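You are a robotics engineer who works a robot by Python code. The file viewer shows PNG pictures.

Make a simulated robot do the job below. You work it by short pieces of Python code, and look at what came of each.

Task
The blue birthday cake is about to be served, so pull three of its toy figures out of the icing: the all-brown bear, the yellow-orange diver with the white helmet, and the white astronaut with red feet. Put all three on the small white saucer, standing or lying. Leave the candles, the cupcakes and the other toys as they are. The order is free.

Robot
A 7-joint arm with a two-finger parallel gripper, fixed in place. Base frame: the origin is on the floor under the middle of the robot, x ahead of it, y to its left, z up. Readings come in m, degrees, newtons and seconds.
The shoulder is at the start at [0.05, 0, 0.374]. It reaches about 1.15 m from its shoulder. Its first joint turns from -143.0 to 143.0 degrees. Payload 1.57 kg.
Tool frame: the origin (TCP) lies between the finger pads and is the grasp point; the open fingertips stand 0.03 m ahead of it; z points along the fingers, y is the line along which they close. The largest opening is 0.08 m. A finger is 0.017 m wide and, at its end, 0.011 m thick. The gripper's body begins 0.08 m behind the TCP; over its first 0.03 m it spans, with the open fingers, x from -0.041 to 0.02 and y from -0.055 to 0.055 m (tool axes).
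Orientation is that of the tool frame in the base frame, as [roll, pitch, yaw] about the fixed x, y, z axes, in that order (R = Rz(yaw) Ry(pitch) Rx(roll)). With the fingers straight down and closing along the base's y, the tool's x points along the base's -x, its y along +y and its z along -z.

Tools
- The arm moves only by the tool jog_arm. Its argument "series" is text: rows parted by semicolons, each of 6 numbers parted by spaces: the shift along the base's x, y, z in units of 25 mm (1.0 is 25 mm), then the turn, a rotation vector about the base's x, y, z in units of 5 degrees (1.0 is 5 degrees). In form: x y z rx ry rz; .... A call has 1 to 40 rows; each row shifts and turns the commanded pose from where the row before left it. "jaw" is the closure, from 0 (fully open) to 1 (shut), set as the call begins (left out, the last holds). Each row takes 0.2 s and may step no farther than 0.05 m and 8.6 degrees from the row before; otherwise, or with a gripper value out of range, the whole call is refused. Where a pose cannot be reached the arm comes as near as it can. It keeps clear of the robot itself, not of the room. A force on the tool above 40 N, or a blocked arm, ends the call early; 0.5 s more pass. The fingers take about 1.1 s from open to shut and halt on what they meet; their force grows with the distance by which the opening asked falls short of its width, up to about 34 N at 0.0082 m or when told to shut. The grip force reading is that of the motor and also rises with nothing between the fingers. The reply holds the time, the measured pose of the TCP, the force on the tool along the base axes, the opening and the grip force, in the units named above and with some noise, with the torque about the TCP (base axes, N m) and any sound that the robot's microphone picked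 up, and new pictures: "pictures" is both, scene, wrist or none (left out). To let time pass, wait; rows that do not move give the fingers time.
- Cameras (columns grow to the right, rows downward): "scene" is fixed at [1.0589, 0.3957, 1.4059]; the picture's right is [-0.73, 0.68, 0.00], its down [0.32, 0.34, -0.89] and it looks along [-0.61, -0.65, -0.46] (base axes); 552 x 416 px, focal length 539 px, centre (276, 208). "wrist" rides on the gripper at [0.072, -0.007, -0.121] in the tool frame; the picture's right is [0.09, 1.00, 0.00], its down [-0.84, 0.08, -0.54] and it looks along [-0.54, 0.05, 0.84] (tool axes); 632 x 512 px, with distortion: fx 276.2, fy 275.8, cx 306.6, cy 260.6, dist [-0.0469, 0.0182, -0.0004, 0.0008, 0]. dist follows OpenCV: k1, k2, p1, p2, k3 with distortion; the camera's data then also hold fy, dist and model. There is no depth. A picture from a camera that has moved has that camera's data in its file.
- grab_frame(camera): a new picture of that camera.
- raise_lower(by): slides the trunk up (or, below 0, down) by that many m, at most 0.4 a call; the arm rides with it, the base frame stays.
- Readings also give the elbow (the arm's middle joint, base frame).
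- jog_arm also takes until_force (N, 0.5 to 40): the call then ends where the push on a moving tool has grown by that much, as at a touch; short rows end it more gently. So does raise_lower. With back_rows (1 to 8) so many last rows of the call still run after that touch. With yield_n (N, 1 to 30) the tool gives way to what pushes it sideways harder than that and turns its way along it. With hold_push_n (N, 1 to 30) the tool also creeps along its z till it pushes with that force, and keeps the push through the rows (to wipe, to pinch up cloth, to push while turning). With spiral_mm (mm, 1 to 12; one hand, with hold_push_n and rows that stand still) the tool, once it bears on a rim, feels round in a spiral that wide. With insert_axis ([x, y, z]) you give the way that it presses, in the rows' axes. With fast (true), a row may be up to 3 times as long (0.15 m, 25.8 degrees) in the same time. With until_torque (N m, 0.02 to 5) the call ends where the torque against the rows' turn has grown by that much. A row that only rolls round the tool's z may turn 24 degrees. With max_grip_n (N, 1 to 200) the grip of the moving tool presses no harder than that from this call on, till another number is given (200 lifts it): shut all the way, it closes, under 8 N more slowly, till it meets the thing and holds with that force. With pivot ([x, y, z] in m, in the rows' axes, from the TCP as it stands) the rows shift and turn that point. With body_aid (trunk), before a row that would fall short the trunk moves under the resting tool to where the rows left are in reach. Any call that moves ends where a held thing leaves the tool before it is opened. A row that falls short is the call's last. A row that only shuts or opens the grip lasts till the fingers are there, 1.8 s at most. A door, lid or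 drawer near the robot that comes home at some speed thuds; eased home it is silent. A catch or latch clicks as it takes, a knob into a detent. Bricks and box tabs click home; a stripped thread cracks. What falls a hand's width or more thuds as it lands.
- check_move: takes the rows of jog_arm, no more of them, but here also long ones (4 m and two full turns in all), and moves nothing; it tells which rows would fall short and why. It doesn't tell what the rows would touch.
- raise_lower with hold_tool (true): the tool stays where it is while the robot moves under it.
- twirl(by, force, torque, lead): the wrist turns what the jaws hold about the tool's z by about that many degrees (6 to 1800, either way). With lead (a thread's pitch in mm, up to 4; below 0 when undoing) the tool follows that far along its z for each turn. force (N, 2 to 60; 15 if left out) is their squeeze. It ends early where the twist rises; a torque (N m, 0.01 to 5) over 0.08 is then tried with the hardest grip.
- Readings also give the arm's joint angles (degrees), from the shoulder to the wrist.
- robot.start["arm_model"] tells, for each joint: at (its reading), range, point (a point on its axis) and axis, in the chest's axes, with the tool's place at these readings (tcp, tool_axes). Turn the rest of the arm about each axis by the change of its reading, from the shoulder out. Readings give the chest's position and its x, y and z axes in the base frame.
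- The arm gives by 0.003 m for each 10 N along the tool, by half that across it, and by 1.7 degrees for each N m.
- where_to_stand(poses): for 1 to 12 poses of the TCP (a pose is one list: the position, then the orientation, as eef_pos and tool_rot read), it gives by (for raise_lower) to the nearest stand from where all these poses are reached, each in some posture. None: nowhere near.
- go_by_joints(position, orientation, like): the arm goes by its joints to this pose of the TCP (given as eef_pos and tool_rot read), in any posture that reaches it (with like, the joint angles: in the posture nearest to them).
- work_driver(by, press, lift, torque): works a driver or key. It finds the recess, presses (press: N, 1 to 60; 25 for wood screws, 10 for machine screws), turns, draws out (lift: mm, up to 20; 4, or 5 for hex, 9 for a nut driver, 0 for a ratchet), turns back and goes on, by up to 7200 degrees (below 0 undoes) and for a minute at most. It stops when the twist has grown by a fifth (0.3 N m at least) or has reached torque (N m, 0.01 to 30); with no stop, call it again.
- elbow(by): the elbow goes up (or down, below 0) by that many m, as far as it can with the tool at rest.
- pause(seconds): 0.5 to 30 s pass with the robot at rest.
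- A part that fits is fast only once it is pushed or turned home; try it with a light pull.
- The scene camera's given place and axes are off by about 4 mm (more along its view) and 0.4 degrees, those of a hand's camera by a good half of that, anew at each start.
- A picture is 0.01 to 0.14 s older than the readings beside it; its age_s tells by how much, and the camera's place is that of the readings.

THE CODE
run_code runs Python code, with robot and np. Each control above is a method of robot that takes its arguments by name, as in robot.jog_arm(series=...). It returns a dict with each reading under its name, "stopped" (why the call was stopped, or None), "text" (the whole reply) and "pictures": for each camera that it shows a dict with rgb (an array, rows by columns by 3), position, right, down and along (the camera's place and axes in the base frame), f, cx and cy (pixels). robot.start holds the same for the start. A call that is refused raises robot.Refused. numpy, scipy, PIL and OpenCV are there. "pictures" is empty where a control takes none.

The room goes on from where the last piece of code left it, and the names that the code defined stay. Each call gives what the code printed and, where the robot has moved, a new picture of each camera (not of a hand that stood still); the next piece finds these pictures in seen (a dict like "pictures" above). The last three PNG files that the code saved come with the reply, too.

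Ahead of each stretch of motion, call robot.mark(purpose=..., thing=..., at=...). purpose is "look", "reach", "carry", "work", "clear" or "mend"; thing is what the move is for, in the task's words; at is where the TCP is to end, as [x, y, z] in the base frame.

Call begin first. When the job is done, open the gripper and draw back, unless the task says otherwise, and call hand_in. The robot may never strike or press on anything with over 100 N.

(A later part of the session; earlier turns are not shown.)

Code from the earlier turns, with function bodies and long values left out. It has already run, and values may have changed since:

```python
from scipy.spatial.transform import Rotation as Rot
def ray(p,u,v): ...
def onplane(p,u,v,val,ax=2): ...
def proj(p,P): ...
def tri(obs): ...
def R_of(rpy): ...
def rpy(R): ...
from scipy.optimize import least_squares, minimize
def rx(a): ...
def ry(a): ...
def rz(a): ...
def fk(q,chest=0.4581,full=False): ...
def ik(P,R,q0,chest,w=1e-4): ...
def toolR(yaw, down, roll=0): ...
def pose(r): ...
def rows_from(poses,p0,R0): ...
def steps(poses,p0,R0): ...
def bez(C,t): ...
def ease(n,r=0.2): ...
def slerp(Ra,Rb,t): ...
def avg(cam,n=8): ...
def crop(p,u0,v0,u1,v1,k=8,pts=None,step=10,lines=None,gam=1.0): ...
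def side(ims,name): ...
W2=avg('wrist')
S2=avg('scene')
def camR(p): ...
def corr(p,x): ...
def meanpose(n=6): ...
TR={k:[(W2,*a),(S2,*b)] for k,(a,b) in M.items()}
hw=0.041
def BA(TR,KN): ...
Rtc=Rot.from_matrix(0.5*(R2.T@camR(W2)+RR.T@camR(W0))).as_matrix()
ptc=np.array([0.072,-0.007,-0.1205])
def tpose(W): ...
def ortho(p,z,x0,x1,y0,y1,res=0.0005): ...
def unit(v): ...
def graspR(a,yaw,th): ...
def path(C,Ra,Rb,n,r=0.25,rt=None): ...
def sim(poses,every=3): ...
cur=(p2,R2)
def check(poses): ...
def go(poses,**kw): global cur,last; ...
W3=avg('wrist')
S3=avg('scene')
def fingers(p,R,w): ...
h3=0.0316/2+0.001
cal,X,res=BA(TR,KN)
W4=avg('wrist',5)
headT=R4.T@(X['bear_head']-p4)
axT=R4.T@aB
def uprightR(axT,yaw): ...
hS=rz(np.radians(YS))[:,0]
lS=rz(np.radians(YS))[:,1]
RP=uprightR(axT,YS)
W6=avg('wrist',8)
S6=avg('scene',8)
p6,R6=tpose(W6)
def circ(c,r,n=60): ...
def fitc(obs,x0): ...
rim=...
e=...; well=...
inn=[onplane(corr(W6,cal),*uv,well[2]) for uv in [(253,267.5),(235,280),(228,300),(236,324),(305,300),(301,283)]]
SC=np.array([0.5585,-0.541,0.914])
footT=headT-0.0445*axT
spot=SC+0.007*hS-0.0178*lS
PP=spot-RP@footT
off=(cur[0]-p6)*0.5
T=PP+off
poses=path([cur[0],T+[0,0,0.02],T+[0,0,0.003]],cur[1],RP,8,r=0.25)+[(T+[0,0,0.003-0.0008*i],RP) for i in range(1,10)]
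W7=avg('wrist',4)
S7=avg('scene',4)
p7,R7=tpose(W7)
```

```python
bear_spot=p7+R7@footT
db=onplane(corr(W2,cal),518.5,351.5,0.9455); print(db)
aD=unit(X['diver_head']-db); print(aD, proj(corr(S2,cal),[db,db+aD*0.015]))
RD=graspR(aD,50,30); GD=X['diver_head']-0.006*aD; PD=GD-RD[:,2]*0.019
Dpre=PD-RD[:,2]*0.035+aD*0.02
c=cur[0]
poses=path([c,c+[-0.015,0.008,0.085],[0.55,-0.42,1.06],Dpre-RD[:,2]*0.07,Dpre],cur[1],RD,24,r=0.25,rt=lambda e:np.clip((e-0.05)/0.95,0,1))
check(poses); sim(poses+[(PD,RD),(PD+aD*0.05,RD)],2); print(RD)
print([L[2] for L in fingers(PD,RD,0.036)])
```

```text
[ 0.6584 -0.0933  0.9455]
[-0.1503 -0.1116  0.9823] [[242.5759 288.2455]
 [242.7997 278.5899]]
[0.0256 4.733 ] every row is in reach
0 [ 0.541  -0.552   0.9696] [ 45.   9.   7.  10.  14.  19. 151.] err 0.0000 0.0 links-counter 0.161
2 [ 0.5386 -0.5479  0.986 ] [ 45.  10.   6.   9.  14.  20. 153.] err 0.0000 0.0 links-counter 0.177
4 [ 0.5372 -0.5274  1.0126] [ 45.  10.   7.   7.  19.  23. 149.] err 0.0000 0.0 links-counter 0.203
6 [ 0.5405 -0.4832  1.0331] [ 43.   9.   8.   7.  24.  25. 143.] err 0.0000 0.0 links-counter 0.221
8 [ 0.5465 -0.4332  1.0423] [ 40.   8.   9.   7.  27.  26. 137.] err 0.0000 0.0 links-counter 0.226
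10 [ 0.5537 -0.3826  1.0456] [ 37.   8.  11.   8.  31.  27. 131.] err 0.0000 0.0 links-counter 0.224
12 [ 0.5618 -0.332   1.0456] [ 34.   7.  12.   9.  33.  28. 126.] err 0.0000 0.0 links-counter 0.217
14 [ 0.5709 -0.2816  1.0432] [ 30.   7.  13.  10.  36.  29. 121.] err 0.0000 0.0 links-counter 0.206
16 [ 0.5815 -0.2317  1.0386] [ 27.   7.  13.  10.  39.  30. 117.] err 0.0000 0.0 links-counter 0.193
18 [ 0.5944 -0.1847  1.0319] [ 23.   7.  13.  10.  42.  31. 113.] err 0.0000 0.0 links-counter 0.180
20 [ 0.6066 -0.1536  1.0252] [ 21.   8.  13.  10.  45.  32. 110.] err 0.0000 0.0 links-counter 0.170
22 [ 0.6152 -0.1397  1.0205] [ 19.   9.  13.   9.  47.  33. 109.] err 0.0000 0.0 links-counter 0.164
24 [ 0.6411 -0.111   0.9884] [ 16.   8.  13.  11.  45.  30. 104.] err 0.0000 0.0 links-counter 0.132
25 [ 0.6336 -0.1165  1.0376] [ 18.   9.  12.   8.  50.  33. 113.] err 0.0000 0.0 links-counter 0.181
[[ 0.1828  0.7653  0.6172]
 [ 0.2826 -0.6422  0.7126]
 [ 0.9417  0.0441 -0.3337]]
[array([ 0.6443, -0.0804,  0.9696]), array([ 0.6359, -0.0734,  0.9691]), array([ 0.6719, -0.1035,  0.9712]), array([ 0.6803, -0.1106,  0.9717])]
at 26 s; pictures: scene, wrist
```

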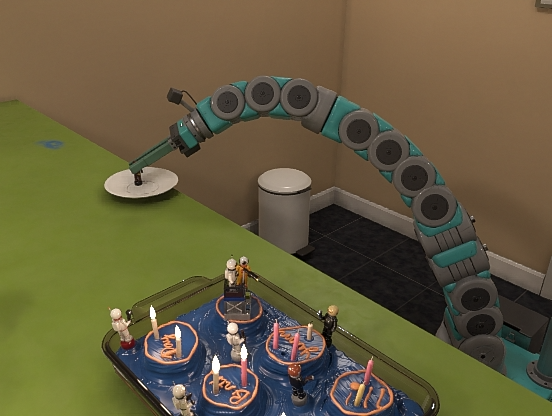

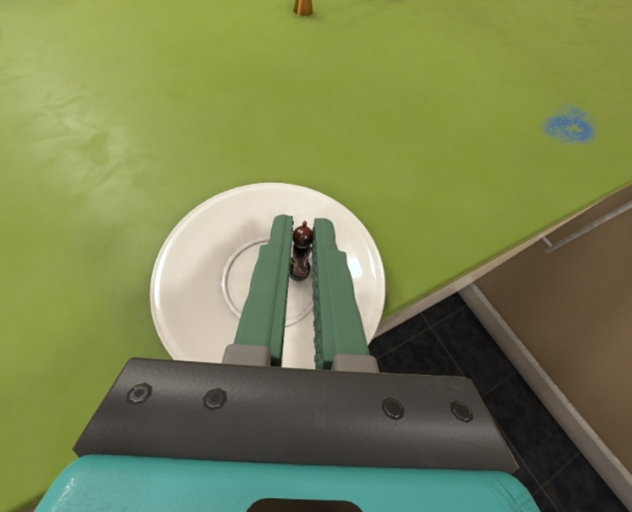

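```python
robot.mark(purpose='clear',thing='all-brown bear',at=list(map(float,cur[0])))
go([cur],jaw=0.5)
Wx=avg('wrist',2)
robot.mark(purpose='reach',thing='yellow-orange diver with the white helmet',at=list(map(float,PD)))
go(poses)
W8=avg('wrist');S8=avg('scene'); p8,R8=tpose(W8)
pts=np.array(list(X.values())+[db])
crop(corr(W8,cal),240,90,560,290,5,pts=pts).save('a.png')
side([crop(S8,95,140,190,210,8),crop(Wx,220,190,380,300,5)],'b.png')
```

```text
t: 26.9
eef_pos: [0.5421, -0.5522, 0.968]
tool_rot: [-178.9, -59.7, -31.1]
force: [-1.0, 0.2, 0.4]
mean force: [-0.1, 0.08, 0.47]
moment: [-0.01, 0.01, 0.0]
width: 0.0401
gripper_force: 0.1
joint angles: [44.7, 9.4, 6.8, 9.8, 14.0, 19.1, 151.5]
elbow: [0.2043, -0.2574, 1.0396]
joints allow a turn about the tool's z of: [20.0, -320.0]
trunk travel left (down, up): [-0.208, 0.002]
chest position: [0.0015, -0.0012, 0.5733]
chest axes: [[1.0, 0.0, -0.0009], [0.0, 1.0, 0.0012], [0.0009, -0.0012, 1.0]]
aim [ 0.5414 -0.5522  0.9675] is [ 0.5415 -0.5532  0.9682] rot err [0.031  0.1254 0.0395]
t: 32.8
eef_pos: [0.6165, -0.1383, 1.0196]
tool_rot: [173.2, -70.0, 55.9]
force: [-0.2, -0.1, 0.2]
moment: [-0.01, -0.02, 0.02]
width: 0.0401
gripper_force: 0.0
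joint angles: [12.9, 8.4, 15.9, 8.1, 40.5, 33.0, 110.6]
elbow: [0.2513, -0.2151, 1.0289]
joints allow a turn about the tool's z of: [60.0, -290.0]
trunk travel left (down, up): [-0.208, 0.002]
chest position: [0.0018, -0.0008, 0.5733]
chest axes: [[1.0, 0.0, -0.0014], [0.0, 1.0, 0.0005], [0.0014, -0.0005, 1.0]]
aim [ 0.6165 -0.1381  1.0198] is [ 0.6177 -0.1397  1.0215] rot err [-0.0653  0.3563 -0.3485]
at 33 s; pictures: scene, wrist, a.png, b.png
```

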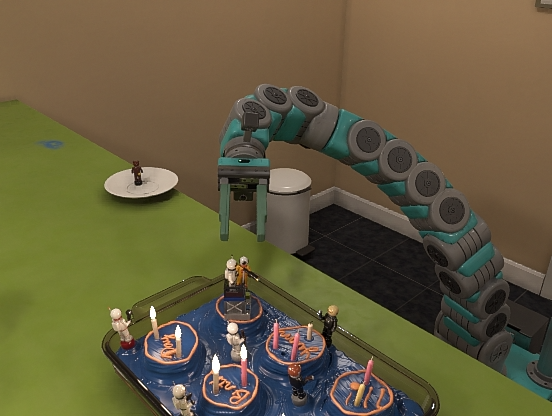

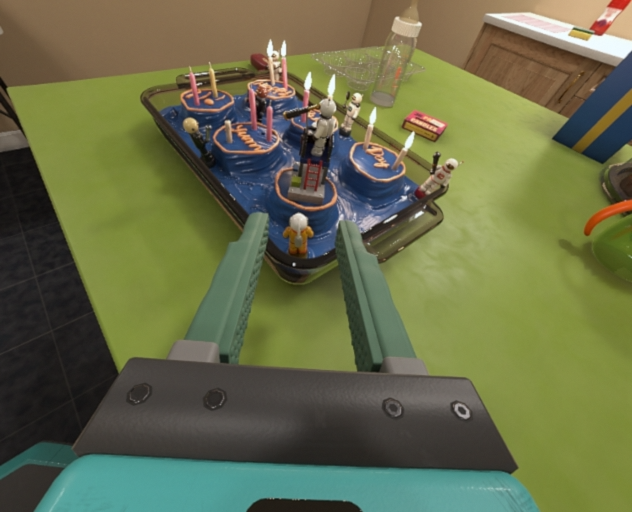

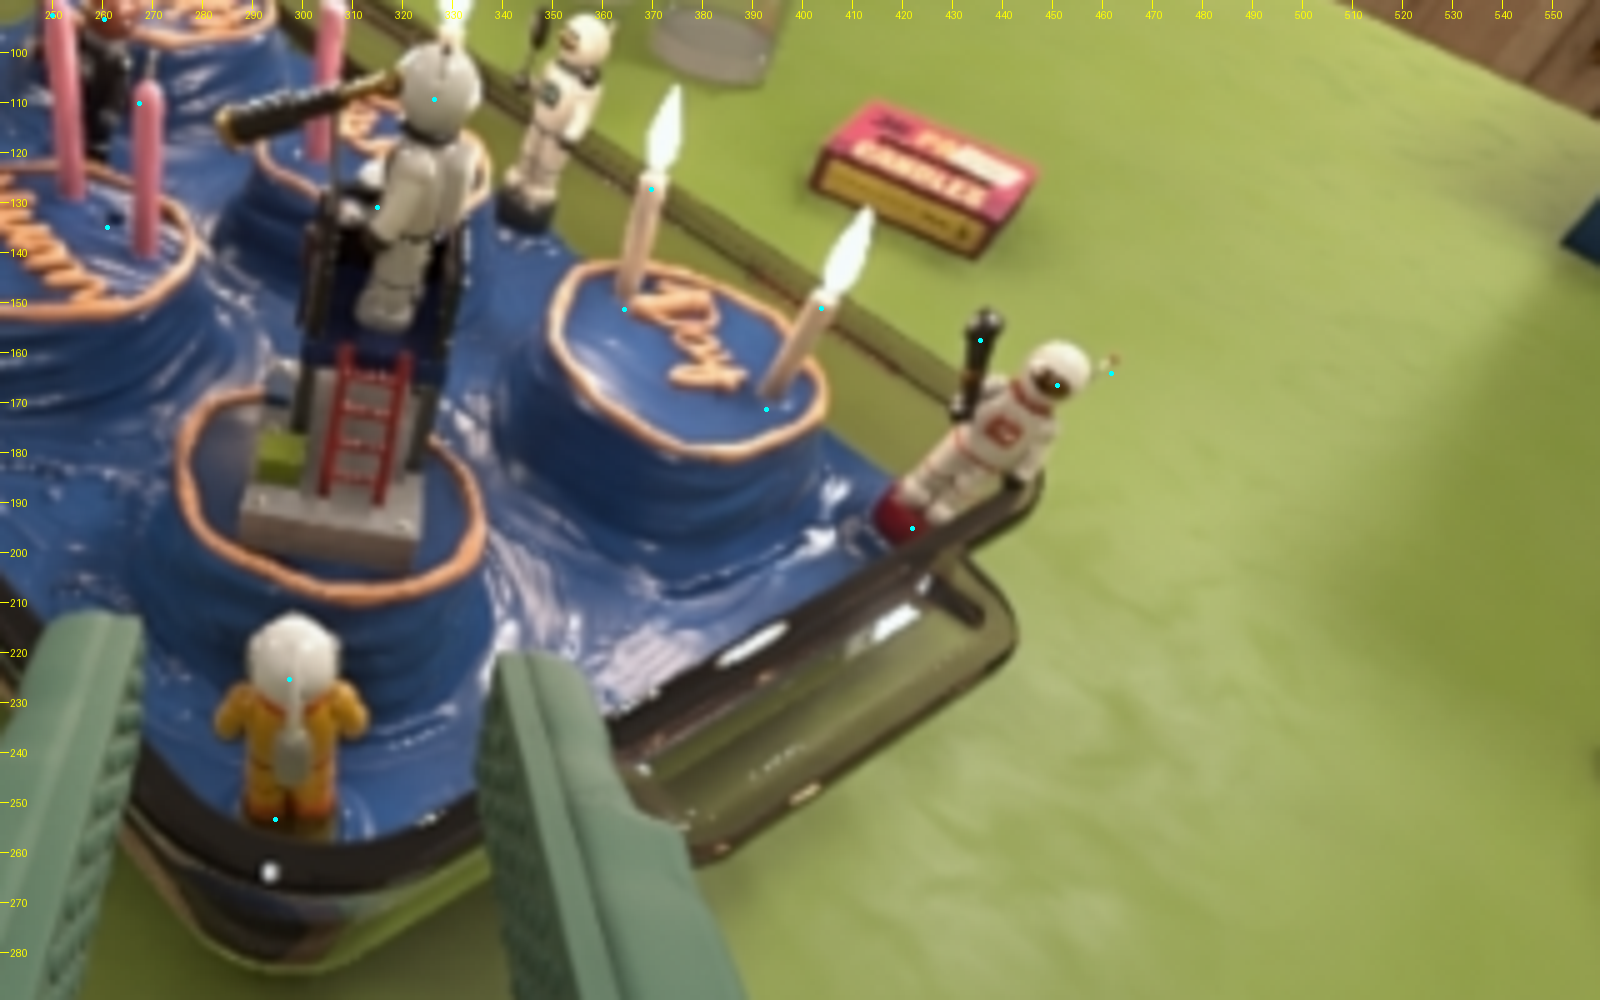

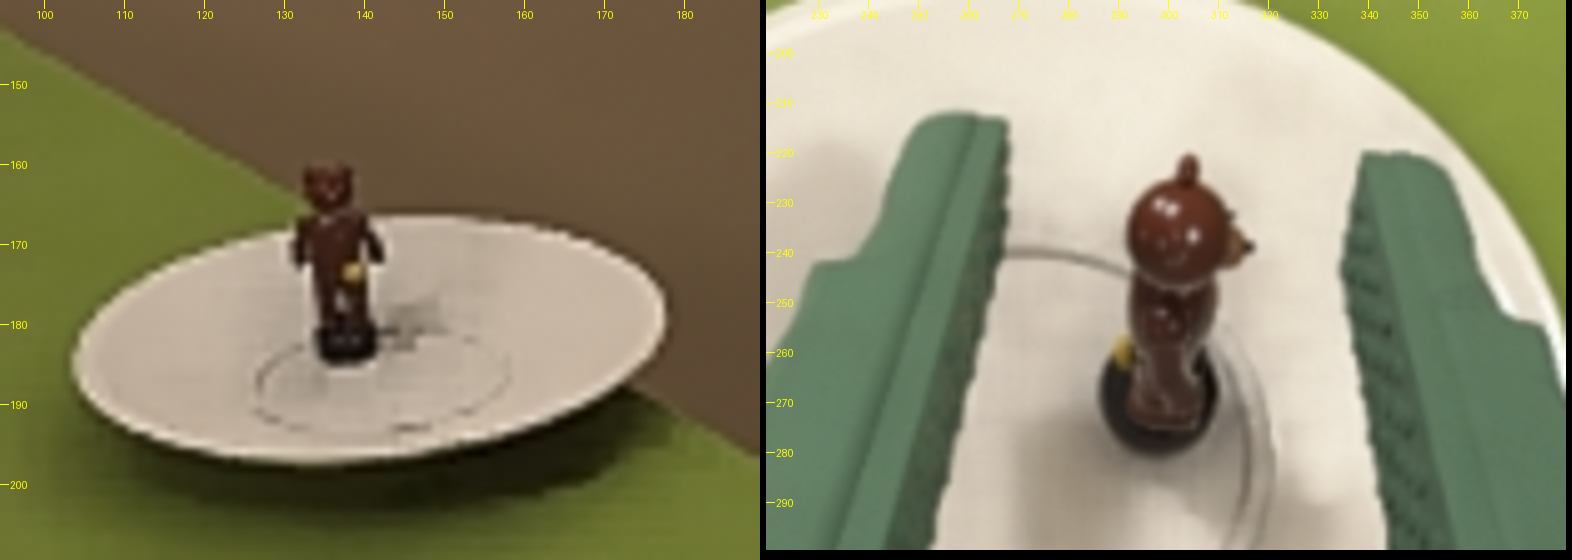

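```python
TR['diver_base']=[(W2,518.5,351.5)]
for k,uv in {'diver_head':(298.3,221.8),'diver_base':(296.5,251.5),'rover_head':(327.2,107),'hole':(262.3,133),'yum2':(269,108),'day2_base':(364.7,149.5),'day2_top':(370,125.7),'day1_base':(393,169.3),'day1_top':(404,149),'astro_head':(451.3,163.7),'astro_ant':(462,161.4),'astro_tool':(436,155),'astro_base':(421.5,192.5)}.items(): TR[k].append((W8,*uv))
TR['bear_head'].append((W4,302.3,236.3));TR['bear_base'].append((W4,298.2,269.3))
def BA2(TR,KT):
    # KT: (picture, wrist picture giving the tool pose, point in tool, u, v)
    keys=list(TR); Ws=[]
    for p in [o[0] for k in keys for o in TR[k]]+[k[1] for k in KT]:
        if 'dist' in p and not any(p is w for w in Ws): Ws.append(p)
    n0=12+6*len(Ws); TP=[tpose(w) for w in Ws]
    x0=np.r_[cal,np.zeros(6*len(Ws)),np.concatenate([tri(TR[k])[0] for k in keys])]
    sig=np.r_[.003,.003,.006,[np.radians(.35)]*3,.002,.002,.003,[np.radians(.25)]*3,([.0008]*3+[np.radians(.2)]*3)*len(Ws)]
    def state(x):
        cams={};tp={}
        for i,w in enumerate(Ws):
            d=x[12+6*i:18+6*i]; p=TP[i][0]+d[:3]; R=Rot.from_rotvec(d[3:]).as_matrix()@TP[i][1]; tp[id(w)]=(p,R)
            q=dict(w); q['position']=p+R@ptc; q['right'],q['down'],q['along']=(R@Rtc).T; cams[id(w)]=corr(q,x)
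        return cams,tp,corr(S2,x)
    def f(x):
        cams,tp,sc=state(x); r=[x[:n0]/sig]
        for i,k in enumerate(keys):
            for p,u,v in TR[k]: r.append((proj(cams.get(id(p),sc),x[n0+3*i:n0+3+3*i])[0]-[u,v])/0.5)
        for p,w,P,u,v in KT:
            a,R=tp[id(w)]; r.append((proj(cams.get(id(p),sc),a+R@np.array(P))[0]-[u,v])/0.7)
        return np.concatenate(r)
    r=least_squares(f,x0,x_scale=0.001,loss='soft_l1',f_scale=2)
    cams,tp,sc=state(r.x)
    print('rms',np.sqrt(np.mean(r.fun[n0:]**2)),'max',np.abs(r.fun).max(),r.x[:3],np.degrees(r.x[3:6]),r.x[6:9],np.degrees(r.x[9:12]))
    return r.x[:12],{k:r.x[n0+3*i:n0+3+3*i] for i,k in enumerate(keys)},cams,tp
KT=[(S2,W2,[0,hw+.0055,.03],390.5,247.9),(S2,W2,[0,-hw-.0055,.03],476.5,263),(W2,W2,[.0085,-hw,.03],233.5,210),(W2,W2,[-.0085,-hw,.03],234,235),(W2,W2,[.0085,hw,.03],372.3,222.5),(W2,W2,[-.0085,hw,.03],366.5,246),
(W3,W3,[.0085,-h3,.03],275,214),(W3,W3,[.0085,h3,.03],331.7,219.3),(S3,W3,[0,h3+.0055,.03],420.5,335.3),(S3,W3,[0,-h3-.0055,.03],453.5,343.8),(S6,W6,[0,0,.03],127.4,152.2)]
cal,X,cams,tp=BA2(TR,KT)
p8,R8=tp[id(W8)]; print(p8,cur[0],np.degrees(Rot.from_matrix(R8@cur[1].T).as_rotvec()))
for k in X:
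    if k[:3] in('div','ast','day','rov'): print(k,X[k],R8.T@(X[k]-p8))
crop(corr(S8,cal),205,220,285,300,10,pts=[X['diver_head']],lines=fingers(p8,R8,0.042)).save('a.png')
```

```text
rms 0.5148289058669925 max 1.6841584360497563 [0.0019 0.001  0.0054] [ 0.0478  0.1819 -0.3911] [ 0.0017 -0.0019 -0.0009] [-0.0096  0.3524 -0.2563]
[ 0.6173 -0.1401  1.0209] [ 0.6165 -0.1381  1.0198] [-0.155   0.3782 -0.3617]
diver_head [ 0.6527 -0.0971  0.9892] [-0.0109 -0.0022  0.0631]
astro_head [ 0.8408 -0.1122  0.9894] [0.0209 0.1509 0.1689]
astro_ant [ 0.8448 -0.1191  0.9954] [0.0253 0.1586 0.1645]
astro_base [ 0.8356 -0.1024  0.9466] [-0.0175  0.1388  0.1872]
astro_tool [ 0.8306 -0.097   0.9936] [0.0272 0.1334 0.1719]
rover_head [ 0.7151 -0.0442  1.0373] [0.0613 0.0131 0.1229]
day1_base [ 0.8148 -0.0671  0.9628] [0.0037 0.1008 0.1938]
day1_top [ 0.8134 -0.0699  0.9899] [0.0281 0.1027 0.1818]
day2_base [ 0.8132 -0.0233  0.963 ] [0.0161 0.0713 0.2237]
day2_top [ 0.8122 -0.0209  0.9913] [0.0432 0.0701 0.2152]
diver_base [ 0.6599 -0.0931  0.9456] [-0.0494 -0.001   0.0852]
at 33 s; pictures: a.png
```

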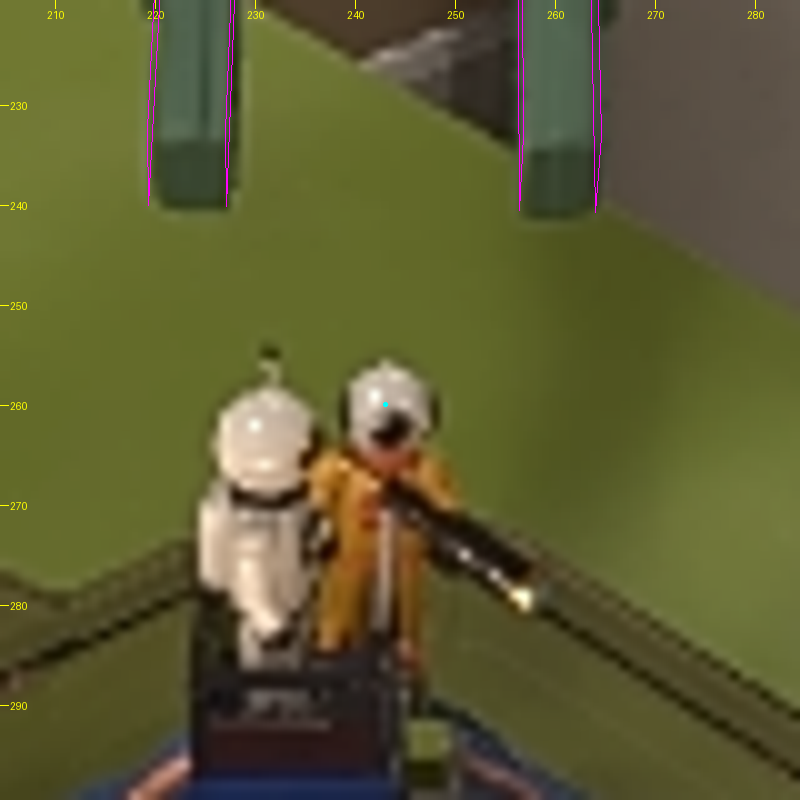

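```python
aD=unit(X['diver_head']-X['diver_base']); print(aD)
RD=graspR(aD,50,30.5); GD=X['diver_head']-0.0055*aD; PD=GD-RD[:,2]*0.019
off=(cur[0]-p8)*0.7
robot.mark(purpose='reach',thing='yellow-orange diver with the white helmet',at=list(map(float,PD)))
poses=path([cur[0],PD+off-RD[:,2]*0.02,PD+off],cur[1],RD,8)
go(poses)
W9=avg('wrist',6);S9=avg('scene',4)
p9,R9=tpose(W9);print(R9.T@(GD-p9))
side([crop(corr(W9,cal),250,190,360,290,8,pts=[X['diver_head'],X['diver_base']],lines=[[p9+R9@[0.01,0,0.012],p9+R9@[-0.04,0,0.042]]],gam=.8),crop(corr(S9,cal),205,220,285,300,10,pts=[X['diver_head']],gam=.8)],'a.png')
crop(corr(W9,cal),370,90,510,220,8,pts=np.array(list(X.values()))).save('b.png')
```

```text
[-0.1634 -0.0883  0.9826]
t: 34.9
eef_pos: [0.6417, -0.1081, 0.9886]
tool_rot: [169.1, -68.9, 59.9]
force: [-0.8, -0.1, 0.5]
moment: [0.0, -0.04, -0.02]
width: 0.0401
gripper_force: 0.0
joint angles: [11.9, 7.7, 15.0, 10.9, 39.1, 29.9, 105.1]
elbow: [0.2622, -0.2016, 1.0281]
joints allow a turn about the tool's z of: [70.0, -280.0]
trunk travel left (down, up): [-0.208, 0.002]
chest position: [0.0005, -0.0009, 0.574]
chest axes: [[1.0, 0.0, -0.0014], [0.0, 1.0, 0.0004], [0.0014, -0.0004, 1.0]]
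aim [ 0.6412 -0.1085  0.9896] is [ 0.6413 -0.1092  0.989 ] rot err [ 0.0827  0.0978 -0.1752]
[0.0012 0.0008 0.0182]
at 35 s; pictures: scene, wrist, a.png, b.png
```

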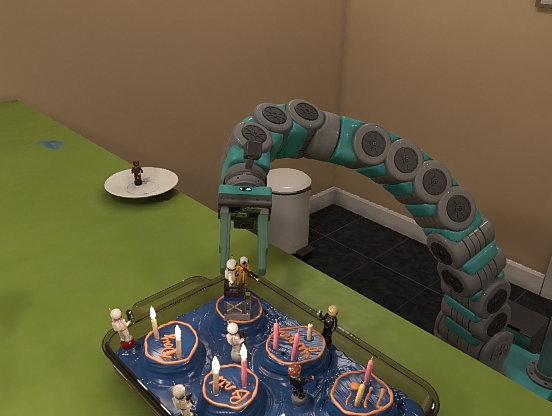

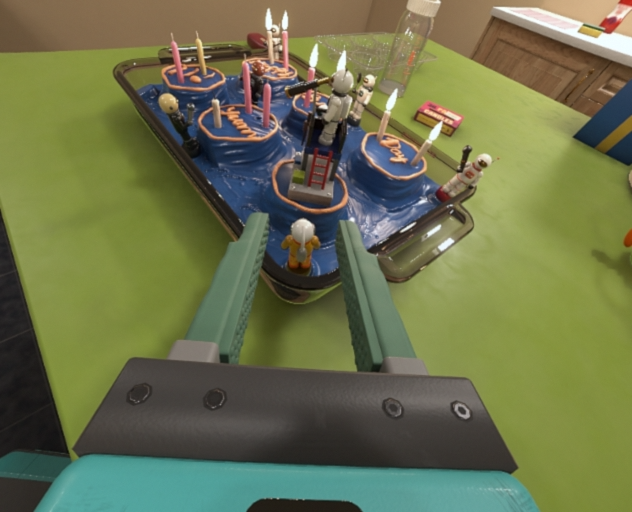

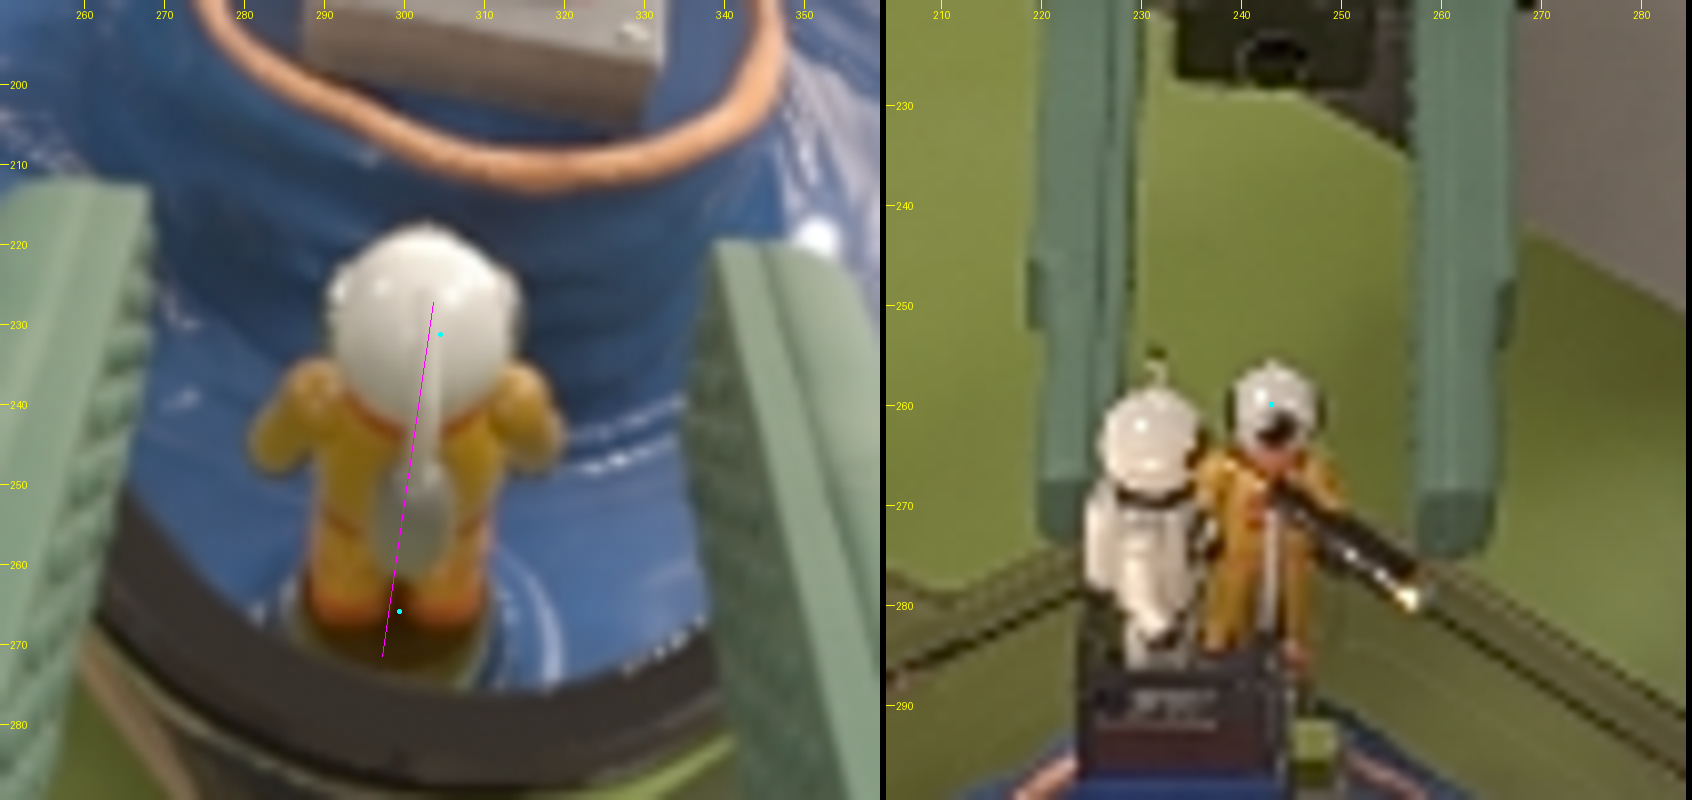

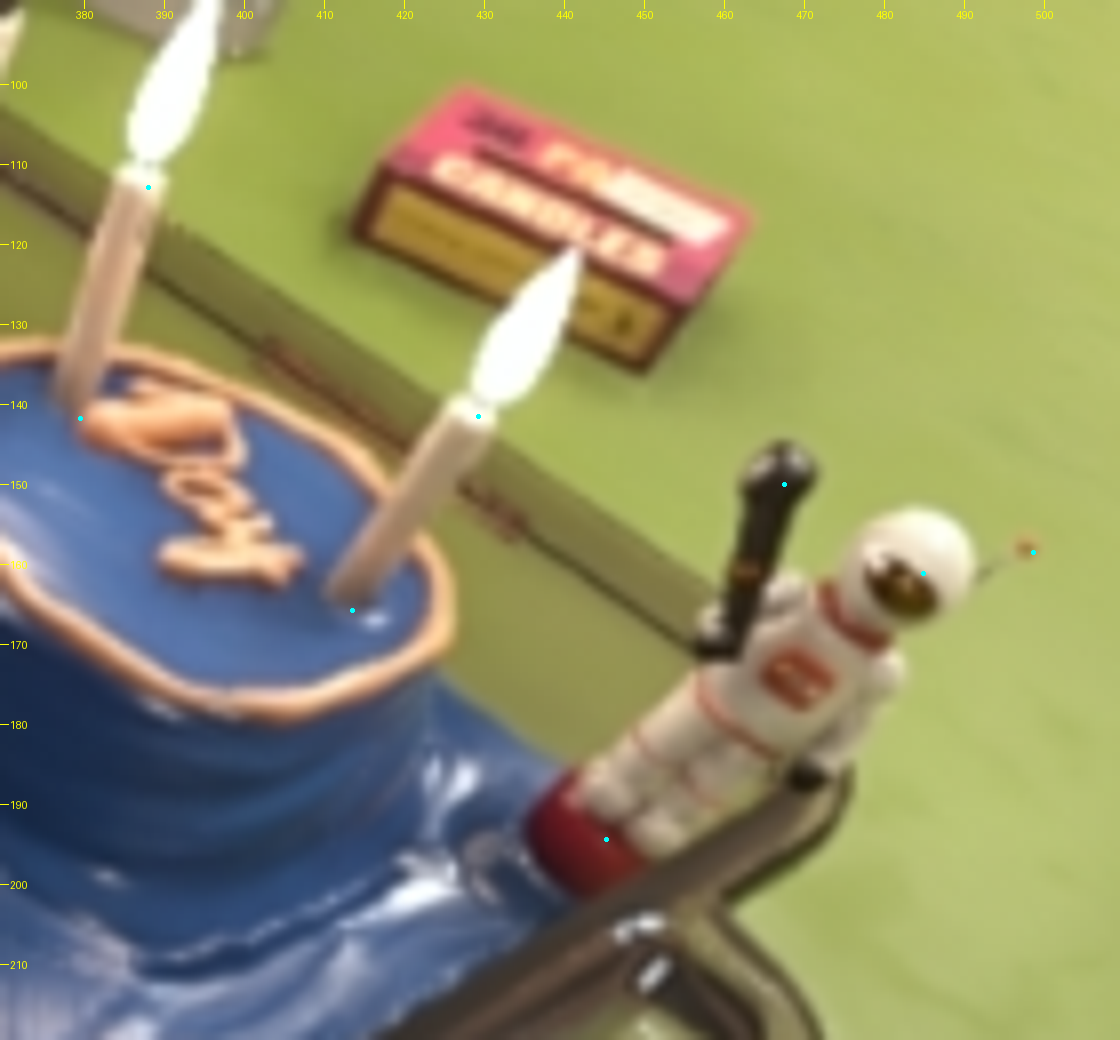

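```python
robot.mark(purpose='work',thing='yellow-orange diver with the white helmet',at=list(map(float,PD+aD*0.013+[0,0,0.035])))
go([cur],jaw=1.0,max_grip_n=18)
Wa=avg('wrist',4);Sa=avg('scene',4)
side([crop(Wa,250,190,360,290,8,gam=.8),crop(Sa,205,220,285,300,10,gam=.8)],'a.png')
```

```text
t: 36.5
eef_pos: [0.6406, -0.1092, 0.9897]
tool_rot: [169.2, -68.9, 59.9]
force: [-0.8, 1.2, 2.7]
mean force: [-0.4, 0.2, 0.73]
moment: [0.08, 0.06, 0.03]
width: 0.0208
gripper_force: 16.7
joint angles: [11.8, 7.7, 15.0, 10.8, 39.2, 29.9, 105.3]
elbow: [0.2615, -0.2045, 1.0277]
joints allow a turn about the tool's z of: [70.0, -280.0]
trunk travel left (down, up): [-0.208, 0.002]
chest position: [0.0002, -0.0008, 0.574]
chest axes: [[1.0, 0.0001, -0.0009], [-0.0001, 1.0, 0.0002], [0.0009, -0.0002, 1.0]]
aim [ 0.6412 -0.1085  0.9896] is [ 0.6425 -0.1081  0.9895] rot err [ 0.0044  0.1817 -0.1216]
at 37 s; pictures: scene, wrist, a.png
```

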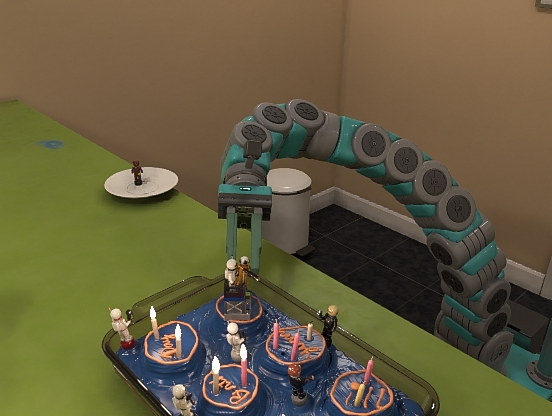

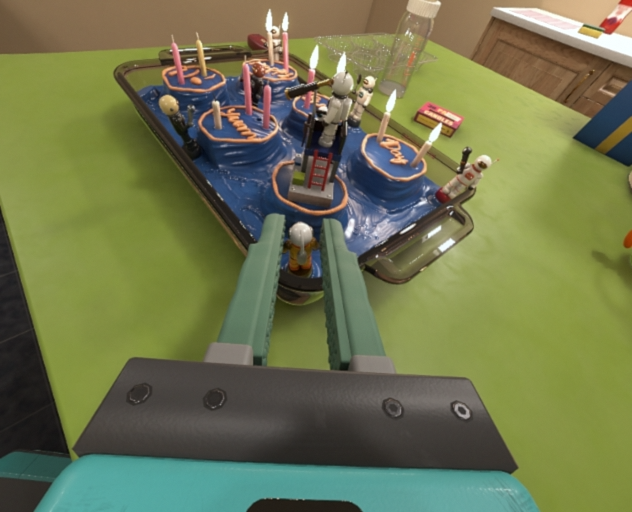

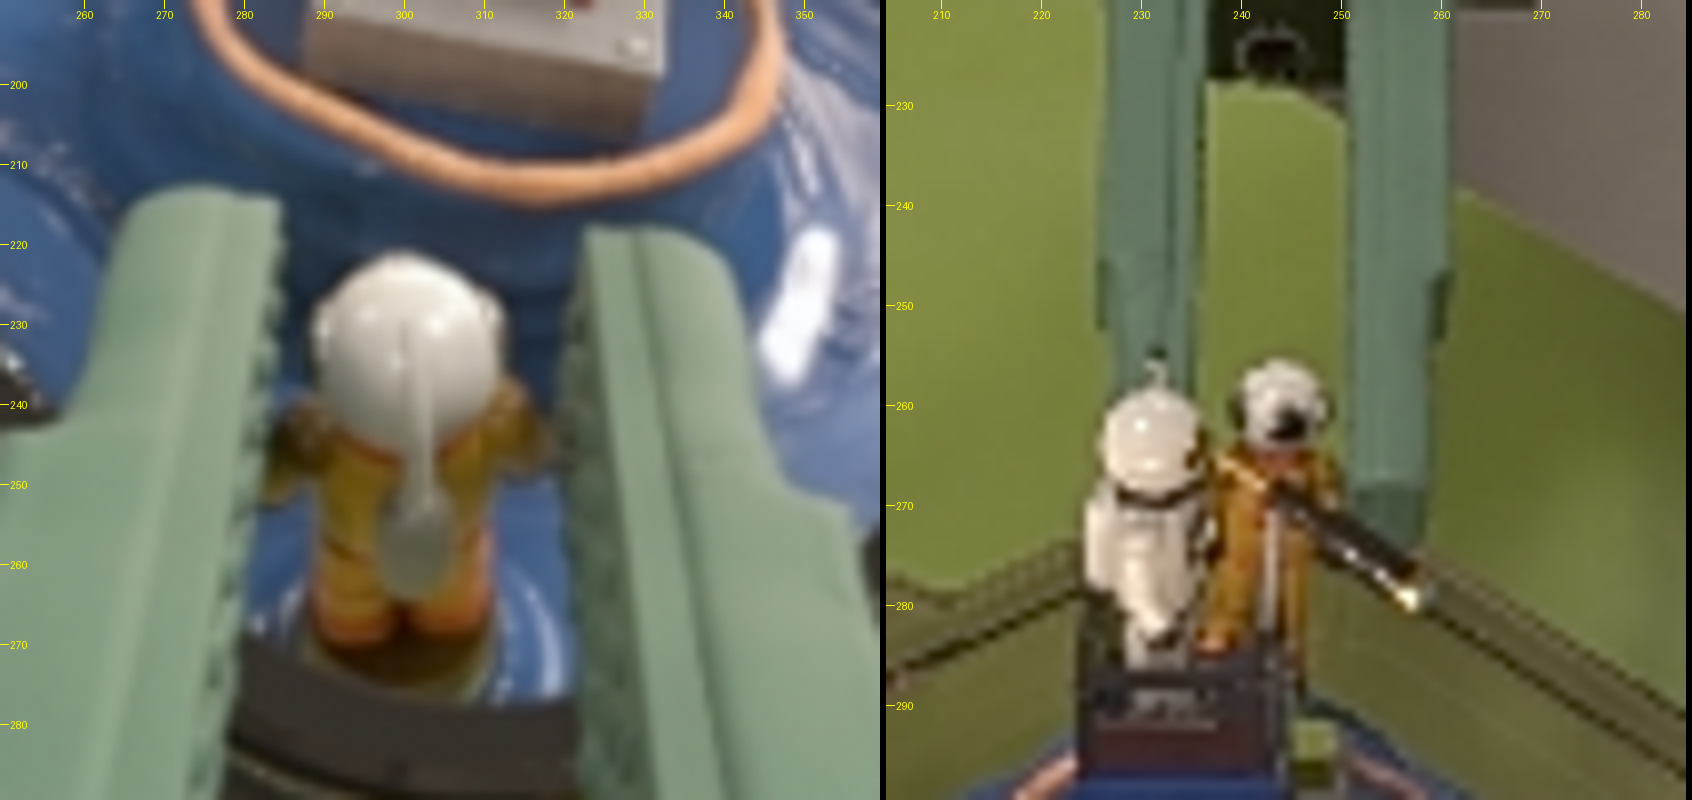

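```python
r=robot.pause(seconds=0.5); print(r['text'])
Wb=avg('wrist',6);Sb=avg('scene',6)
pb,Rb=tpose(Wb)
side([crop(W9,270,210,335,285,9,gam=.7),crop(Wa,270,210,335,285,9,gam=.7),crop(corr(Wb,cal),270,210,335,285,9,gam=.7,lines=fingers(pb,Rb,0.0228))],'a.png')
side([crop(S9,220,250,265,295,12,gam=.7),crop(Sa,220,250,265,295,12,gam=.7),crop(Sb,220,250,265,295,12,gam=.7)],'b.png')
```

```text
t: 37.0
eef_pos: [0.6417, -0.1083, 0.9891]
tool_rot: [169.1, -69.0, 59.9]
force: [0.2, 0.4, 0.9]
mean force: [-0.35, 0.74, 2.6]
moment: [-0.03, -0.01, -0.06]
width: 0.0163
gripper_force: 8.6
joint angles: [11.8, 7.7, 15.1, 10.9, 39.1, 29.9, 105.1]
elbow: [0.2634, -0.2046, 1.0306]
trunk travel left (down, up): [-0.208, 0.002]
chest position: [0.0003, -0.0008, 0.574]
chest axes: [[1.0, 0.0, -0.0011], [0.0, 1.0, 0.0002], [0.0011, -0.0002, 1.0]]
at 37 s; pictures: scene, wrist, a.png, b.png
```

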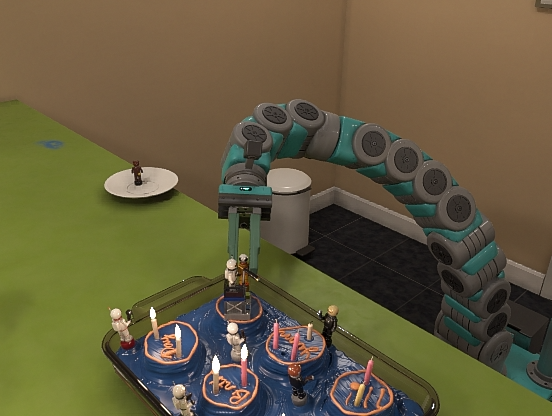

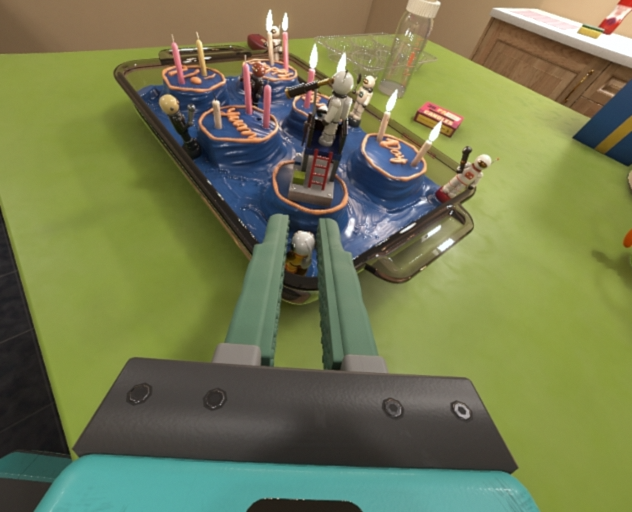

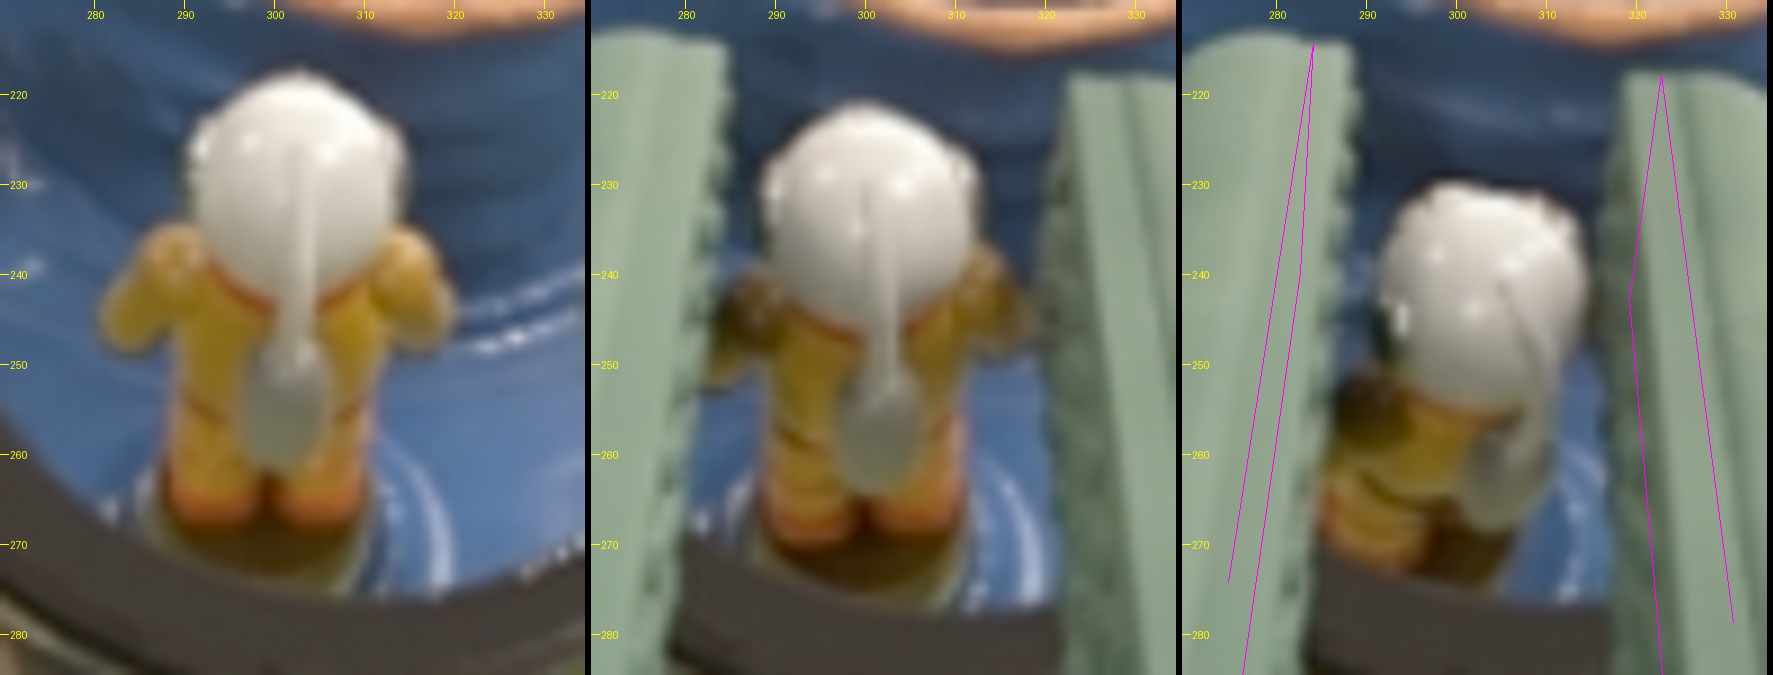

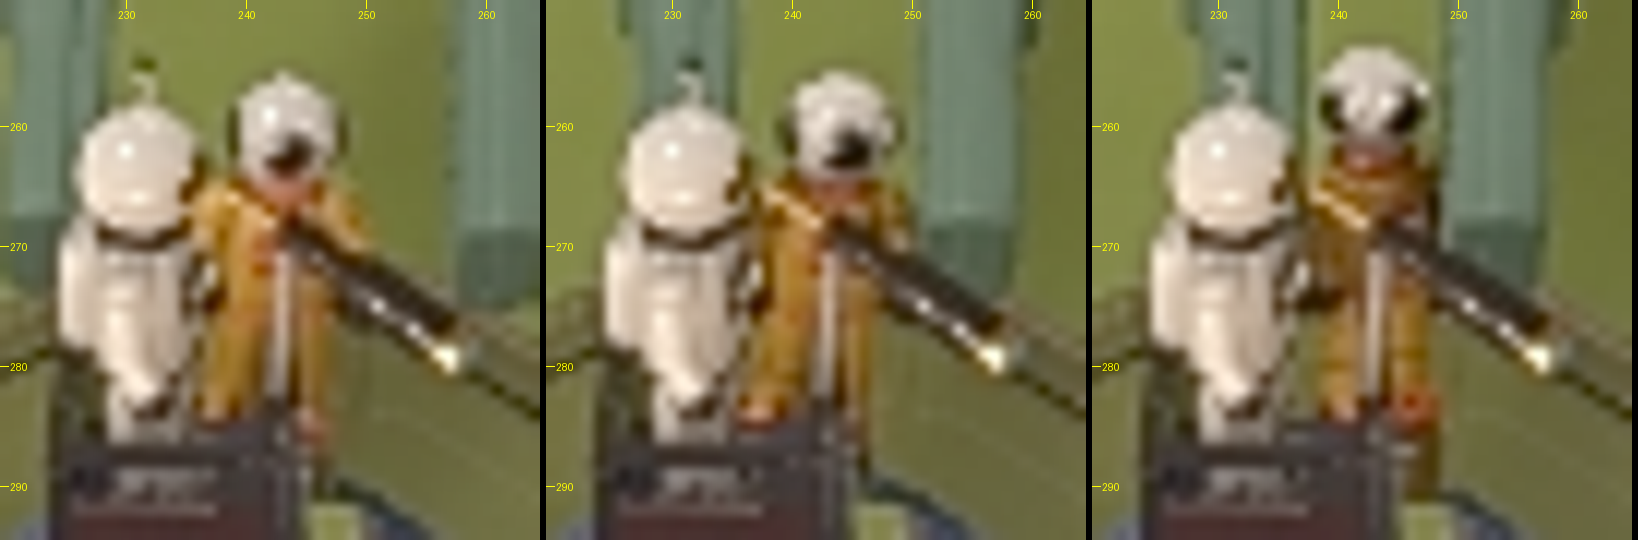

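```python
r=robot.pause(seconds=0.8); print(r['text'])
Wc=avg('wrist',6);Sc=avg('scene',6)
pc,Rc=tpose(Wc)
side([crop(Wb,270,210,335,285,9,gam=.7),crop(corr(Wc,cal),270,210,335,285,9,gam=.7),crop(Sc,220,245,265,295,12,gam=.7)],'a.png')
```

```text
t: 37.8
eef_pos: [0.6422, -0.1078, 0.9892]
tool_rot: [169.3, -69.0, 59.7]
force: [-0.4, 0.1, 0.4]
mean force: [-0.18, -0.11, 0.61]
moment: [-0.01, -0.01, 0.03]
width: 0.0155
gripper_force: 16.1
joint angles: [11.8, 7.7, 15.0, 10.9, 39.1, 29.9, 105.3]
elbow: [0.2635, -0.2007, 1.0312]
trunk travel left (down, up): [-0.208, 0.002]
chest position: [0.0005, -0.0009, 0.574]
chest axes: [[1.0, 0.0, -0.0013], [0.0, 1.0, 0.0003], [0.0013, -0.0003, 1.0]]
at 38 s; pictures: scene, wrist, a.png
```

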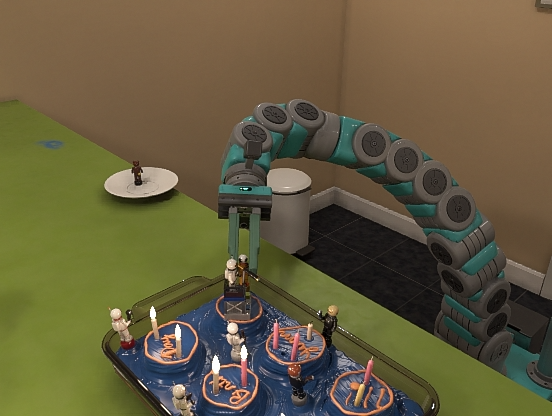

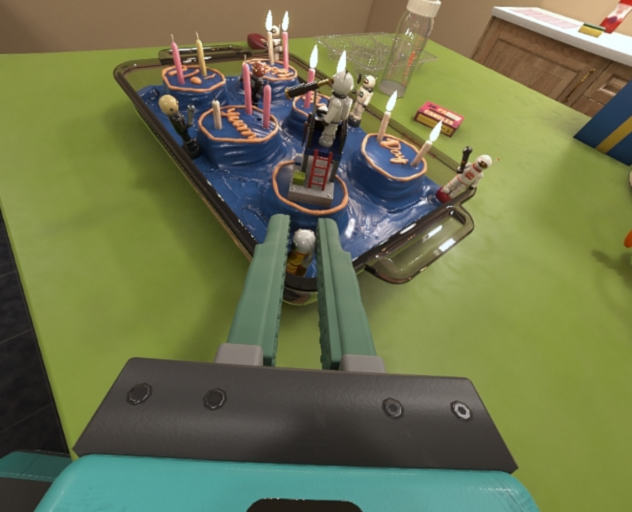

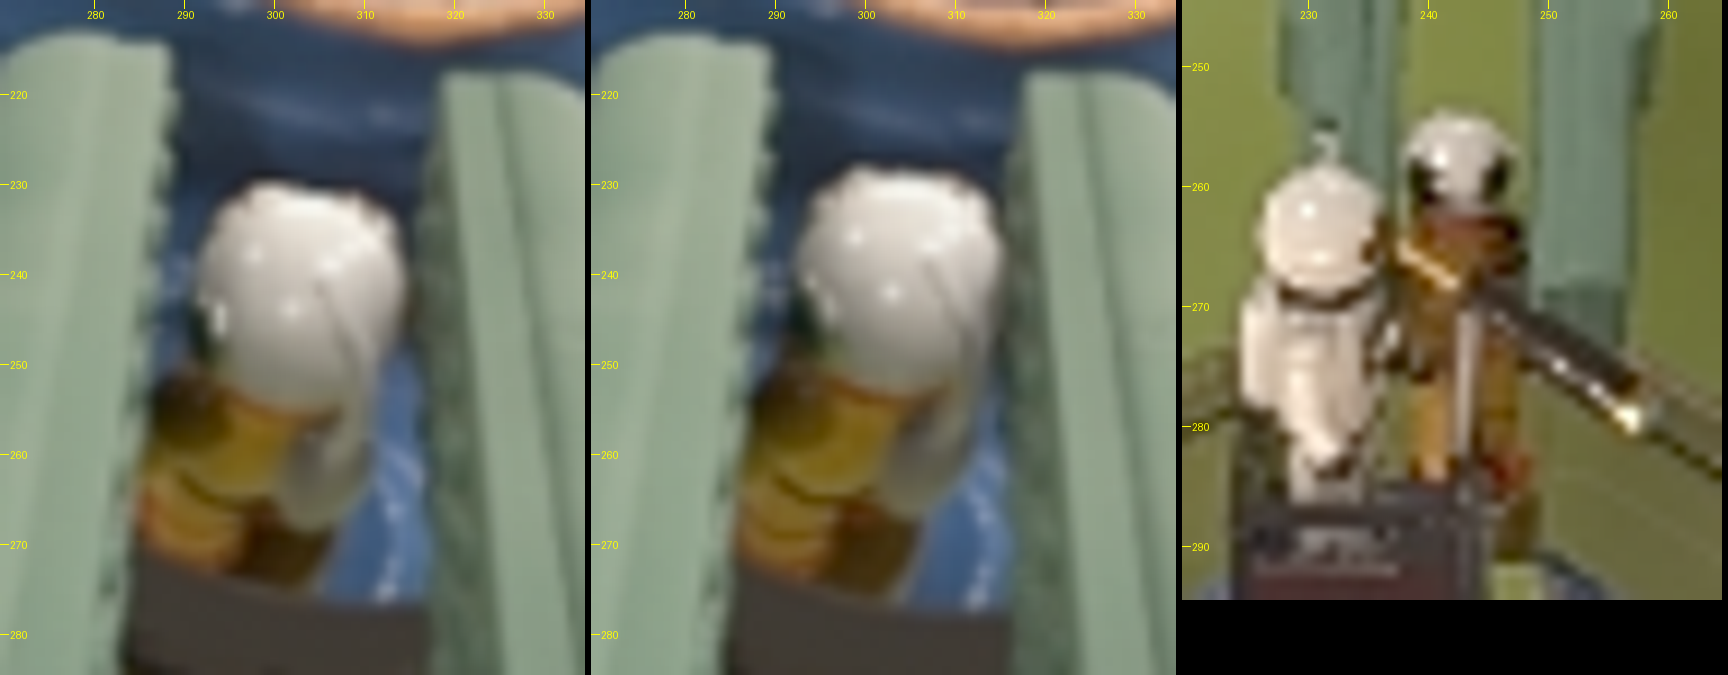

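```python
c=cur[0]
robot.mark(purpose='work',thing='yellow-orange diver with the white helmet',at=list(map(float,c+[0,0,0.045])))
go(path([c,c+[0,0,0.045]],cur[1],cur[1],10,r=0.4))
Wd=avg('wrist',6);Sd=avg('scene',6)
pd_,Rd=tpose(Wd)
side([crop(Wc,270,210,335,285,9,gam=.7),crop(corr(Wd,cal),270,210,335,290,9,gam=.7),crop(Sd,220,215,265,275,12,gam=.7)],'a.png')
```

```text
t: 40.3
eef_pos: [0.6409, -0.1085, 1.0346]
tool_rot: [169.4, -69.0, 59.7]
force: [-0.1, -0.2, 0.7]
moment: [-0.01, -0.03, 0.0]
width: 0.0155
gripper_force: 16.0
joint angles: [10.8, 9.3, 14.1, 6.7, 42.2, 32.7, 113.7]
elbow: [0.2765, -0.2002, 1.0328]
joints allow a turn about the tool's z of: [60.0, -290.0]
trunk travel left (down, up): [-0.208, 0.002]
chest position: [0.0005, -0.0009, 0.574]
chest axes: [[1.0, 0.0, -0.0014], [0.0, 1.0, 0.0003], [0.0014, -0.0003, 1.0]]
aim [ 0.6412 -0.1085  1.0346] is [ 0.6425 -0.1094  1.0348] rot err [ 0.0379  0.2611 -0.1062]
at 40 s; pictures: scene, wrist, a.png
```

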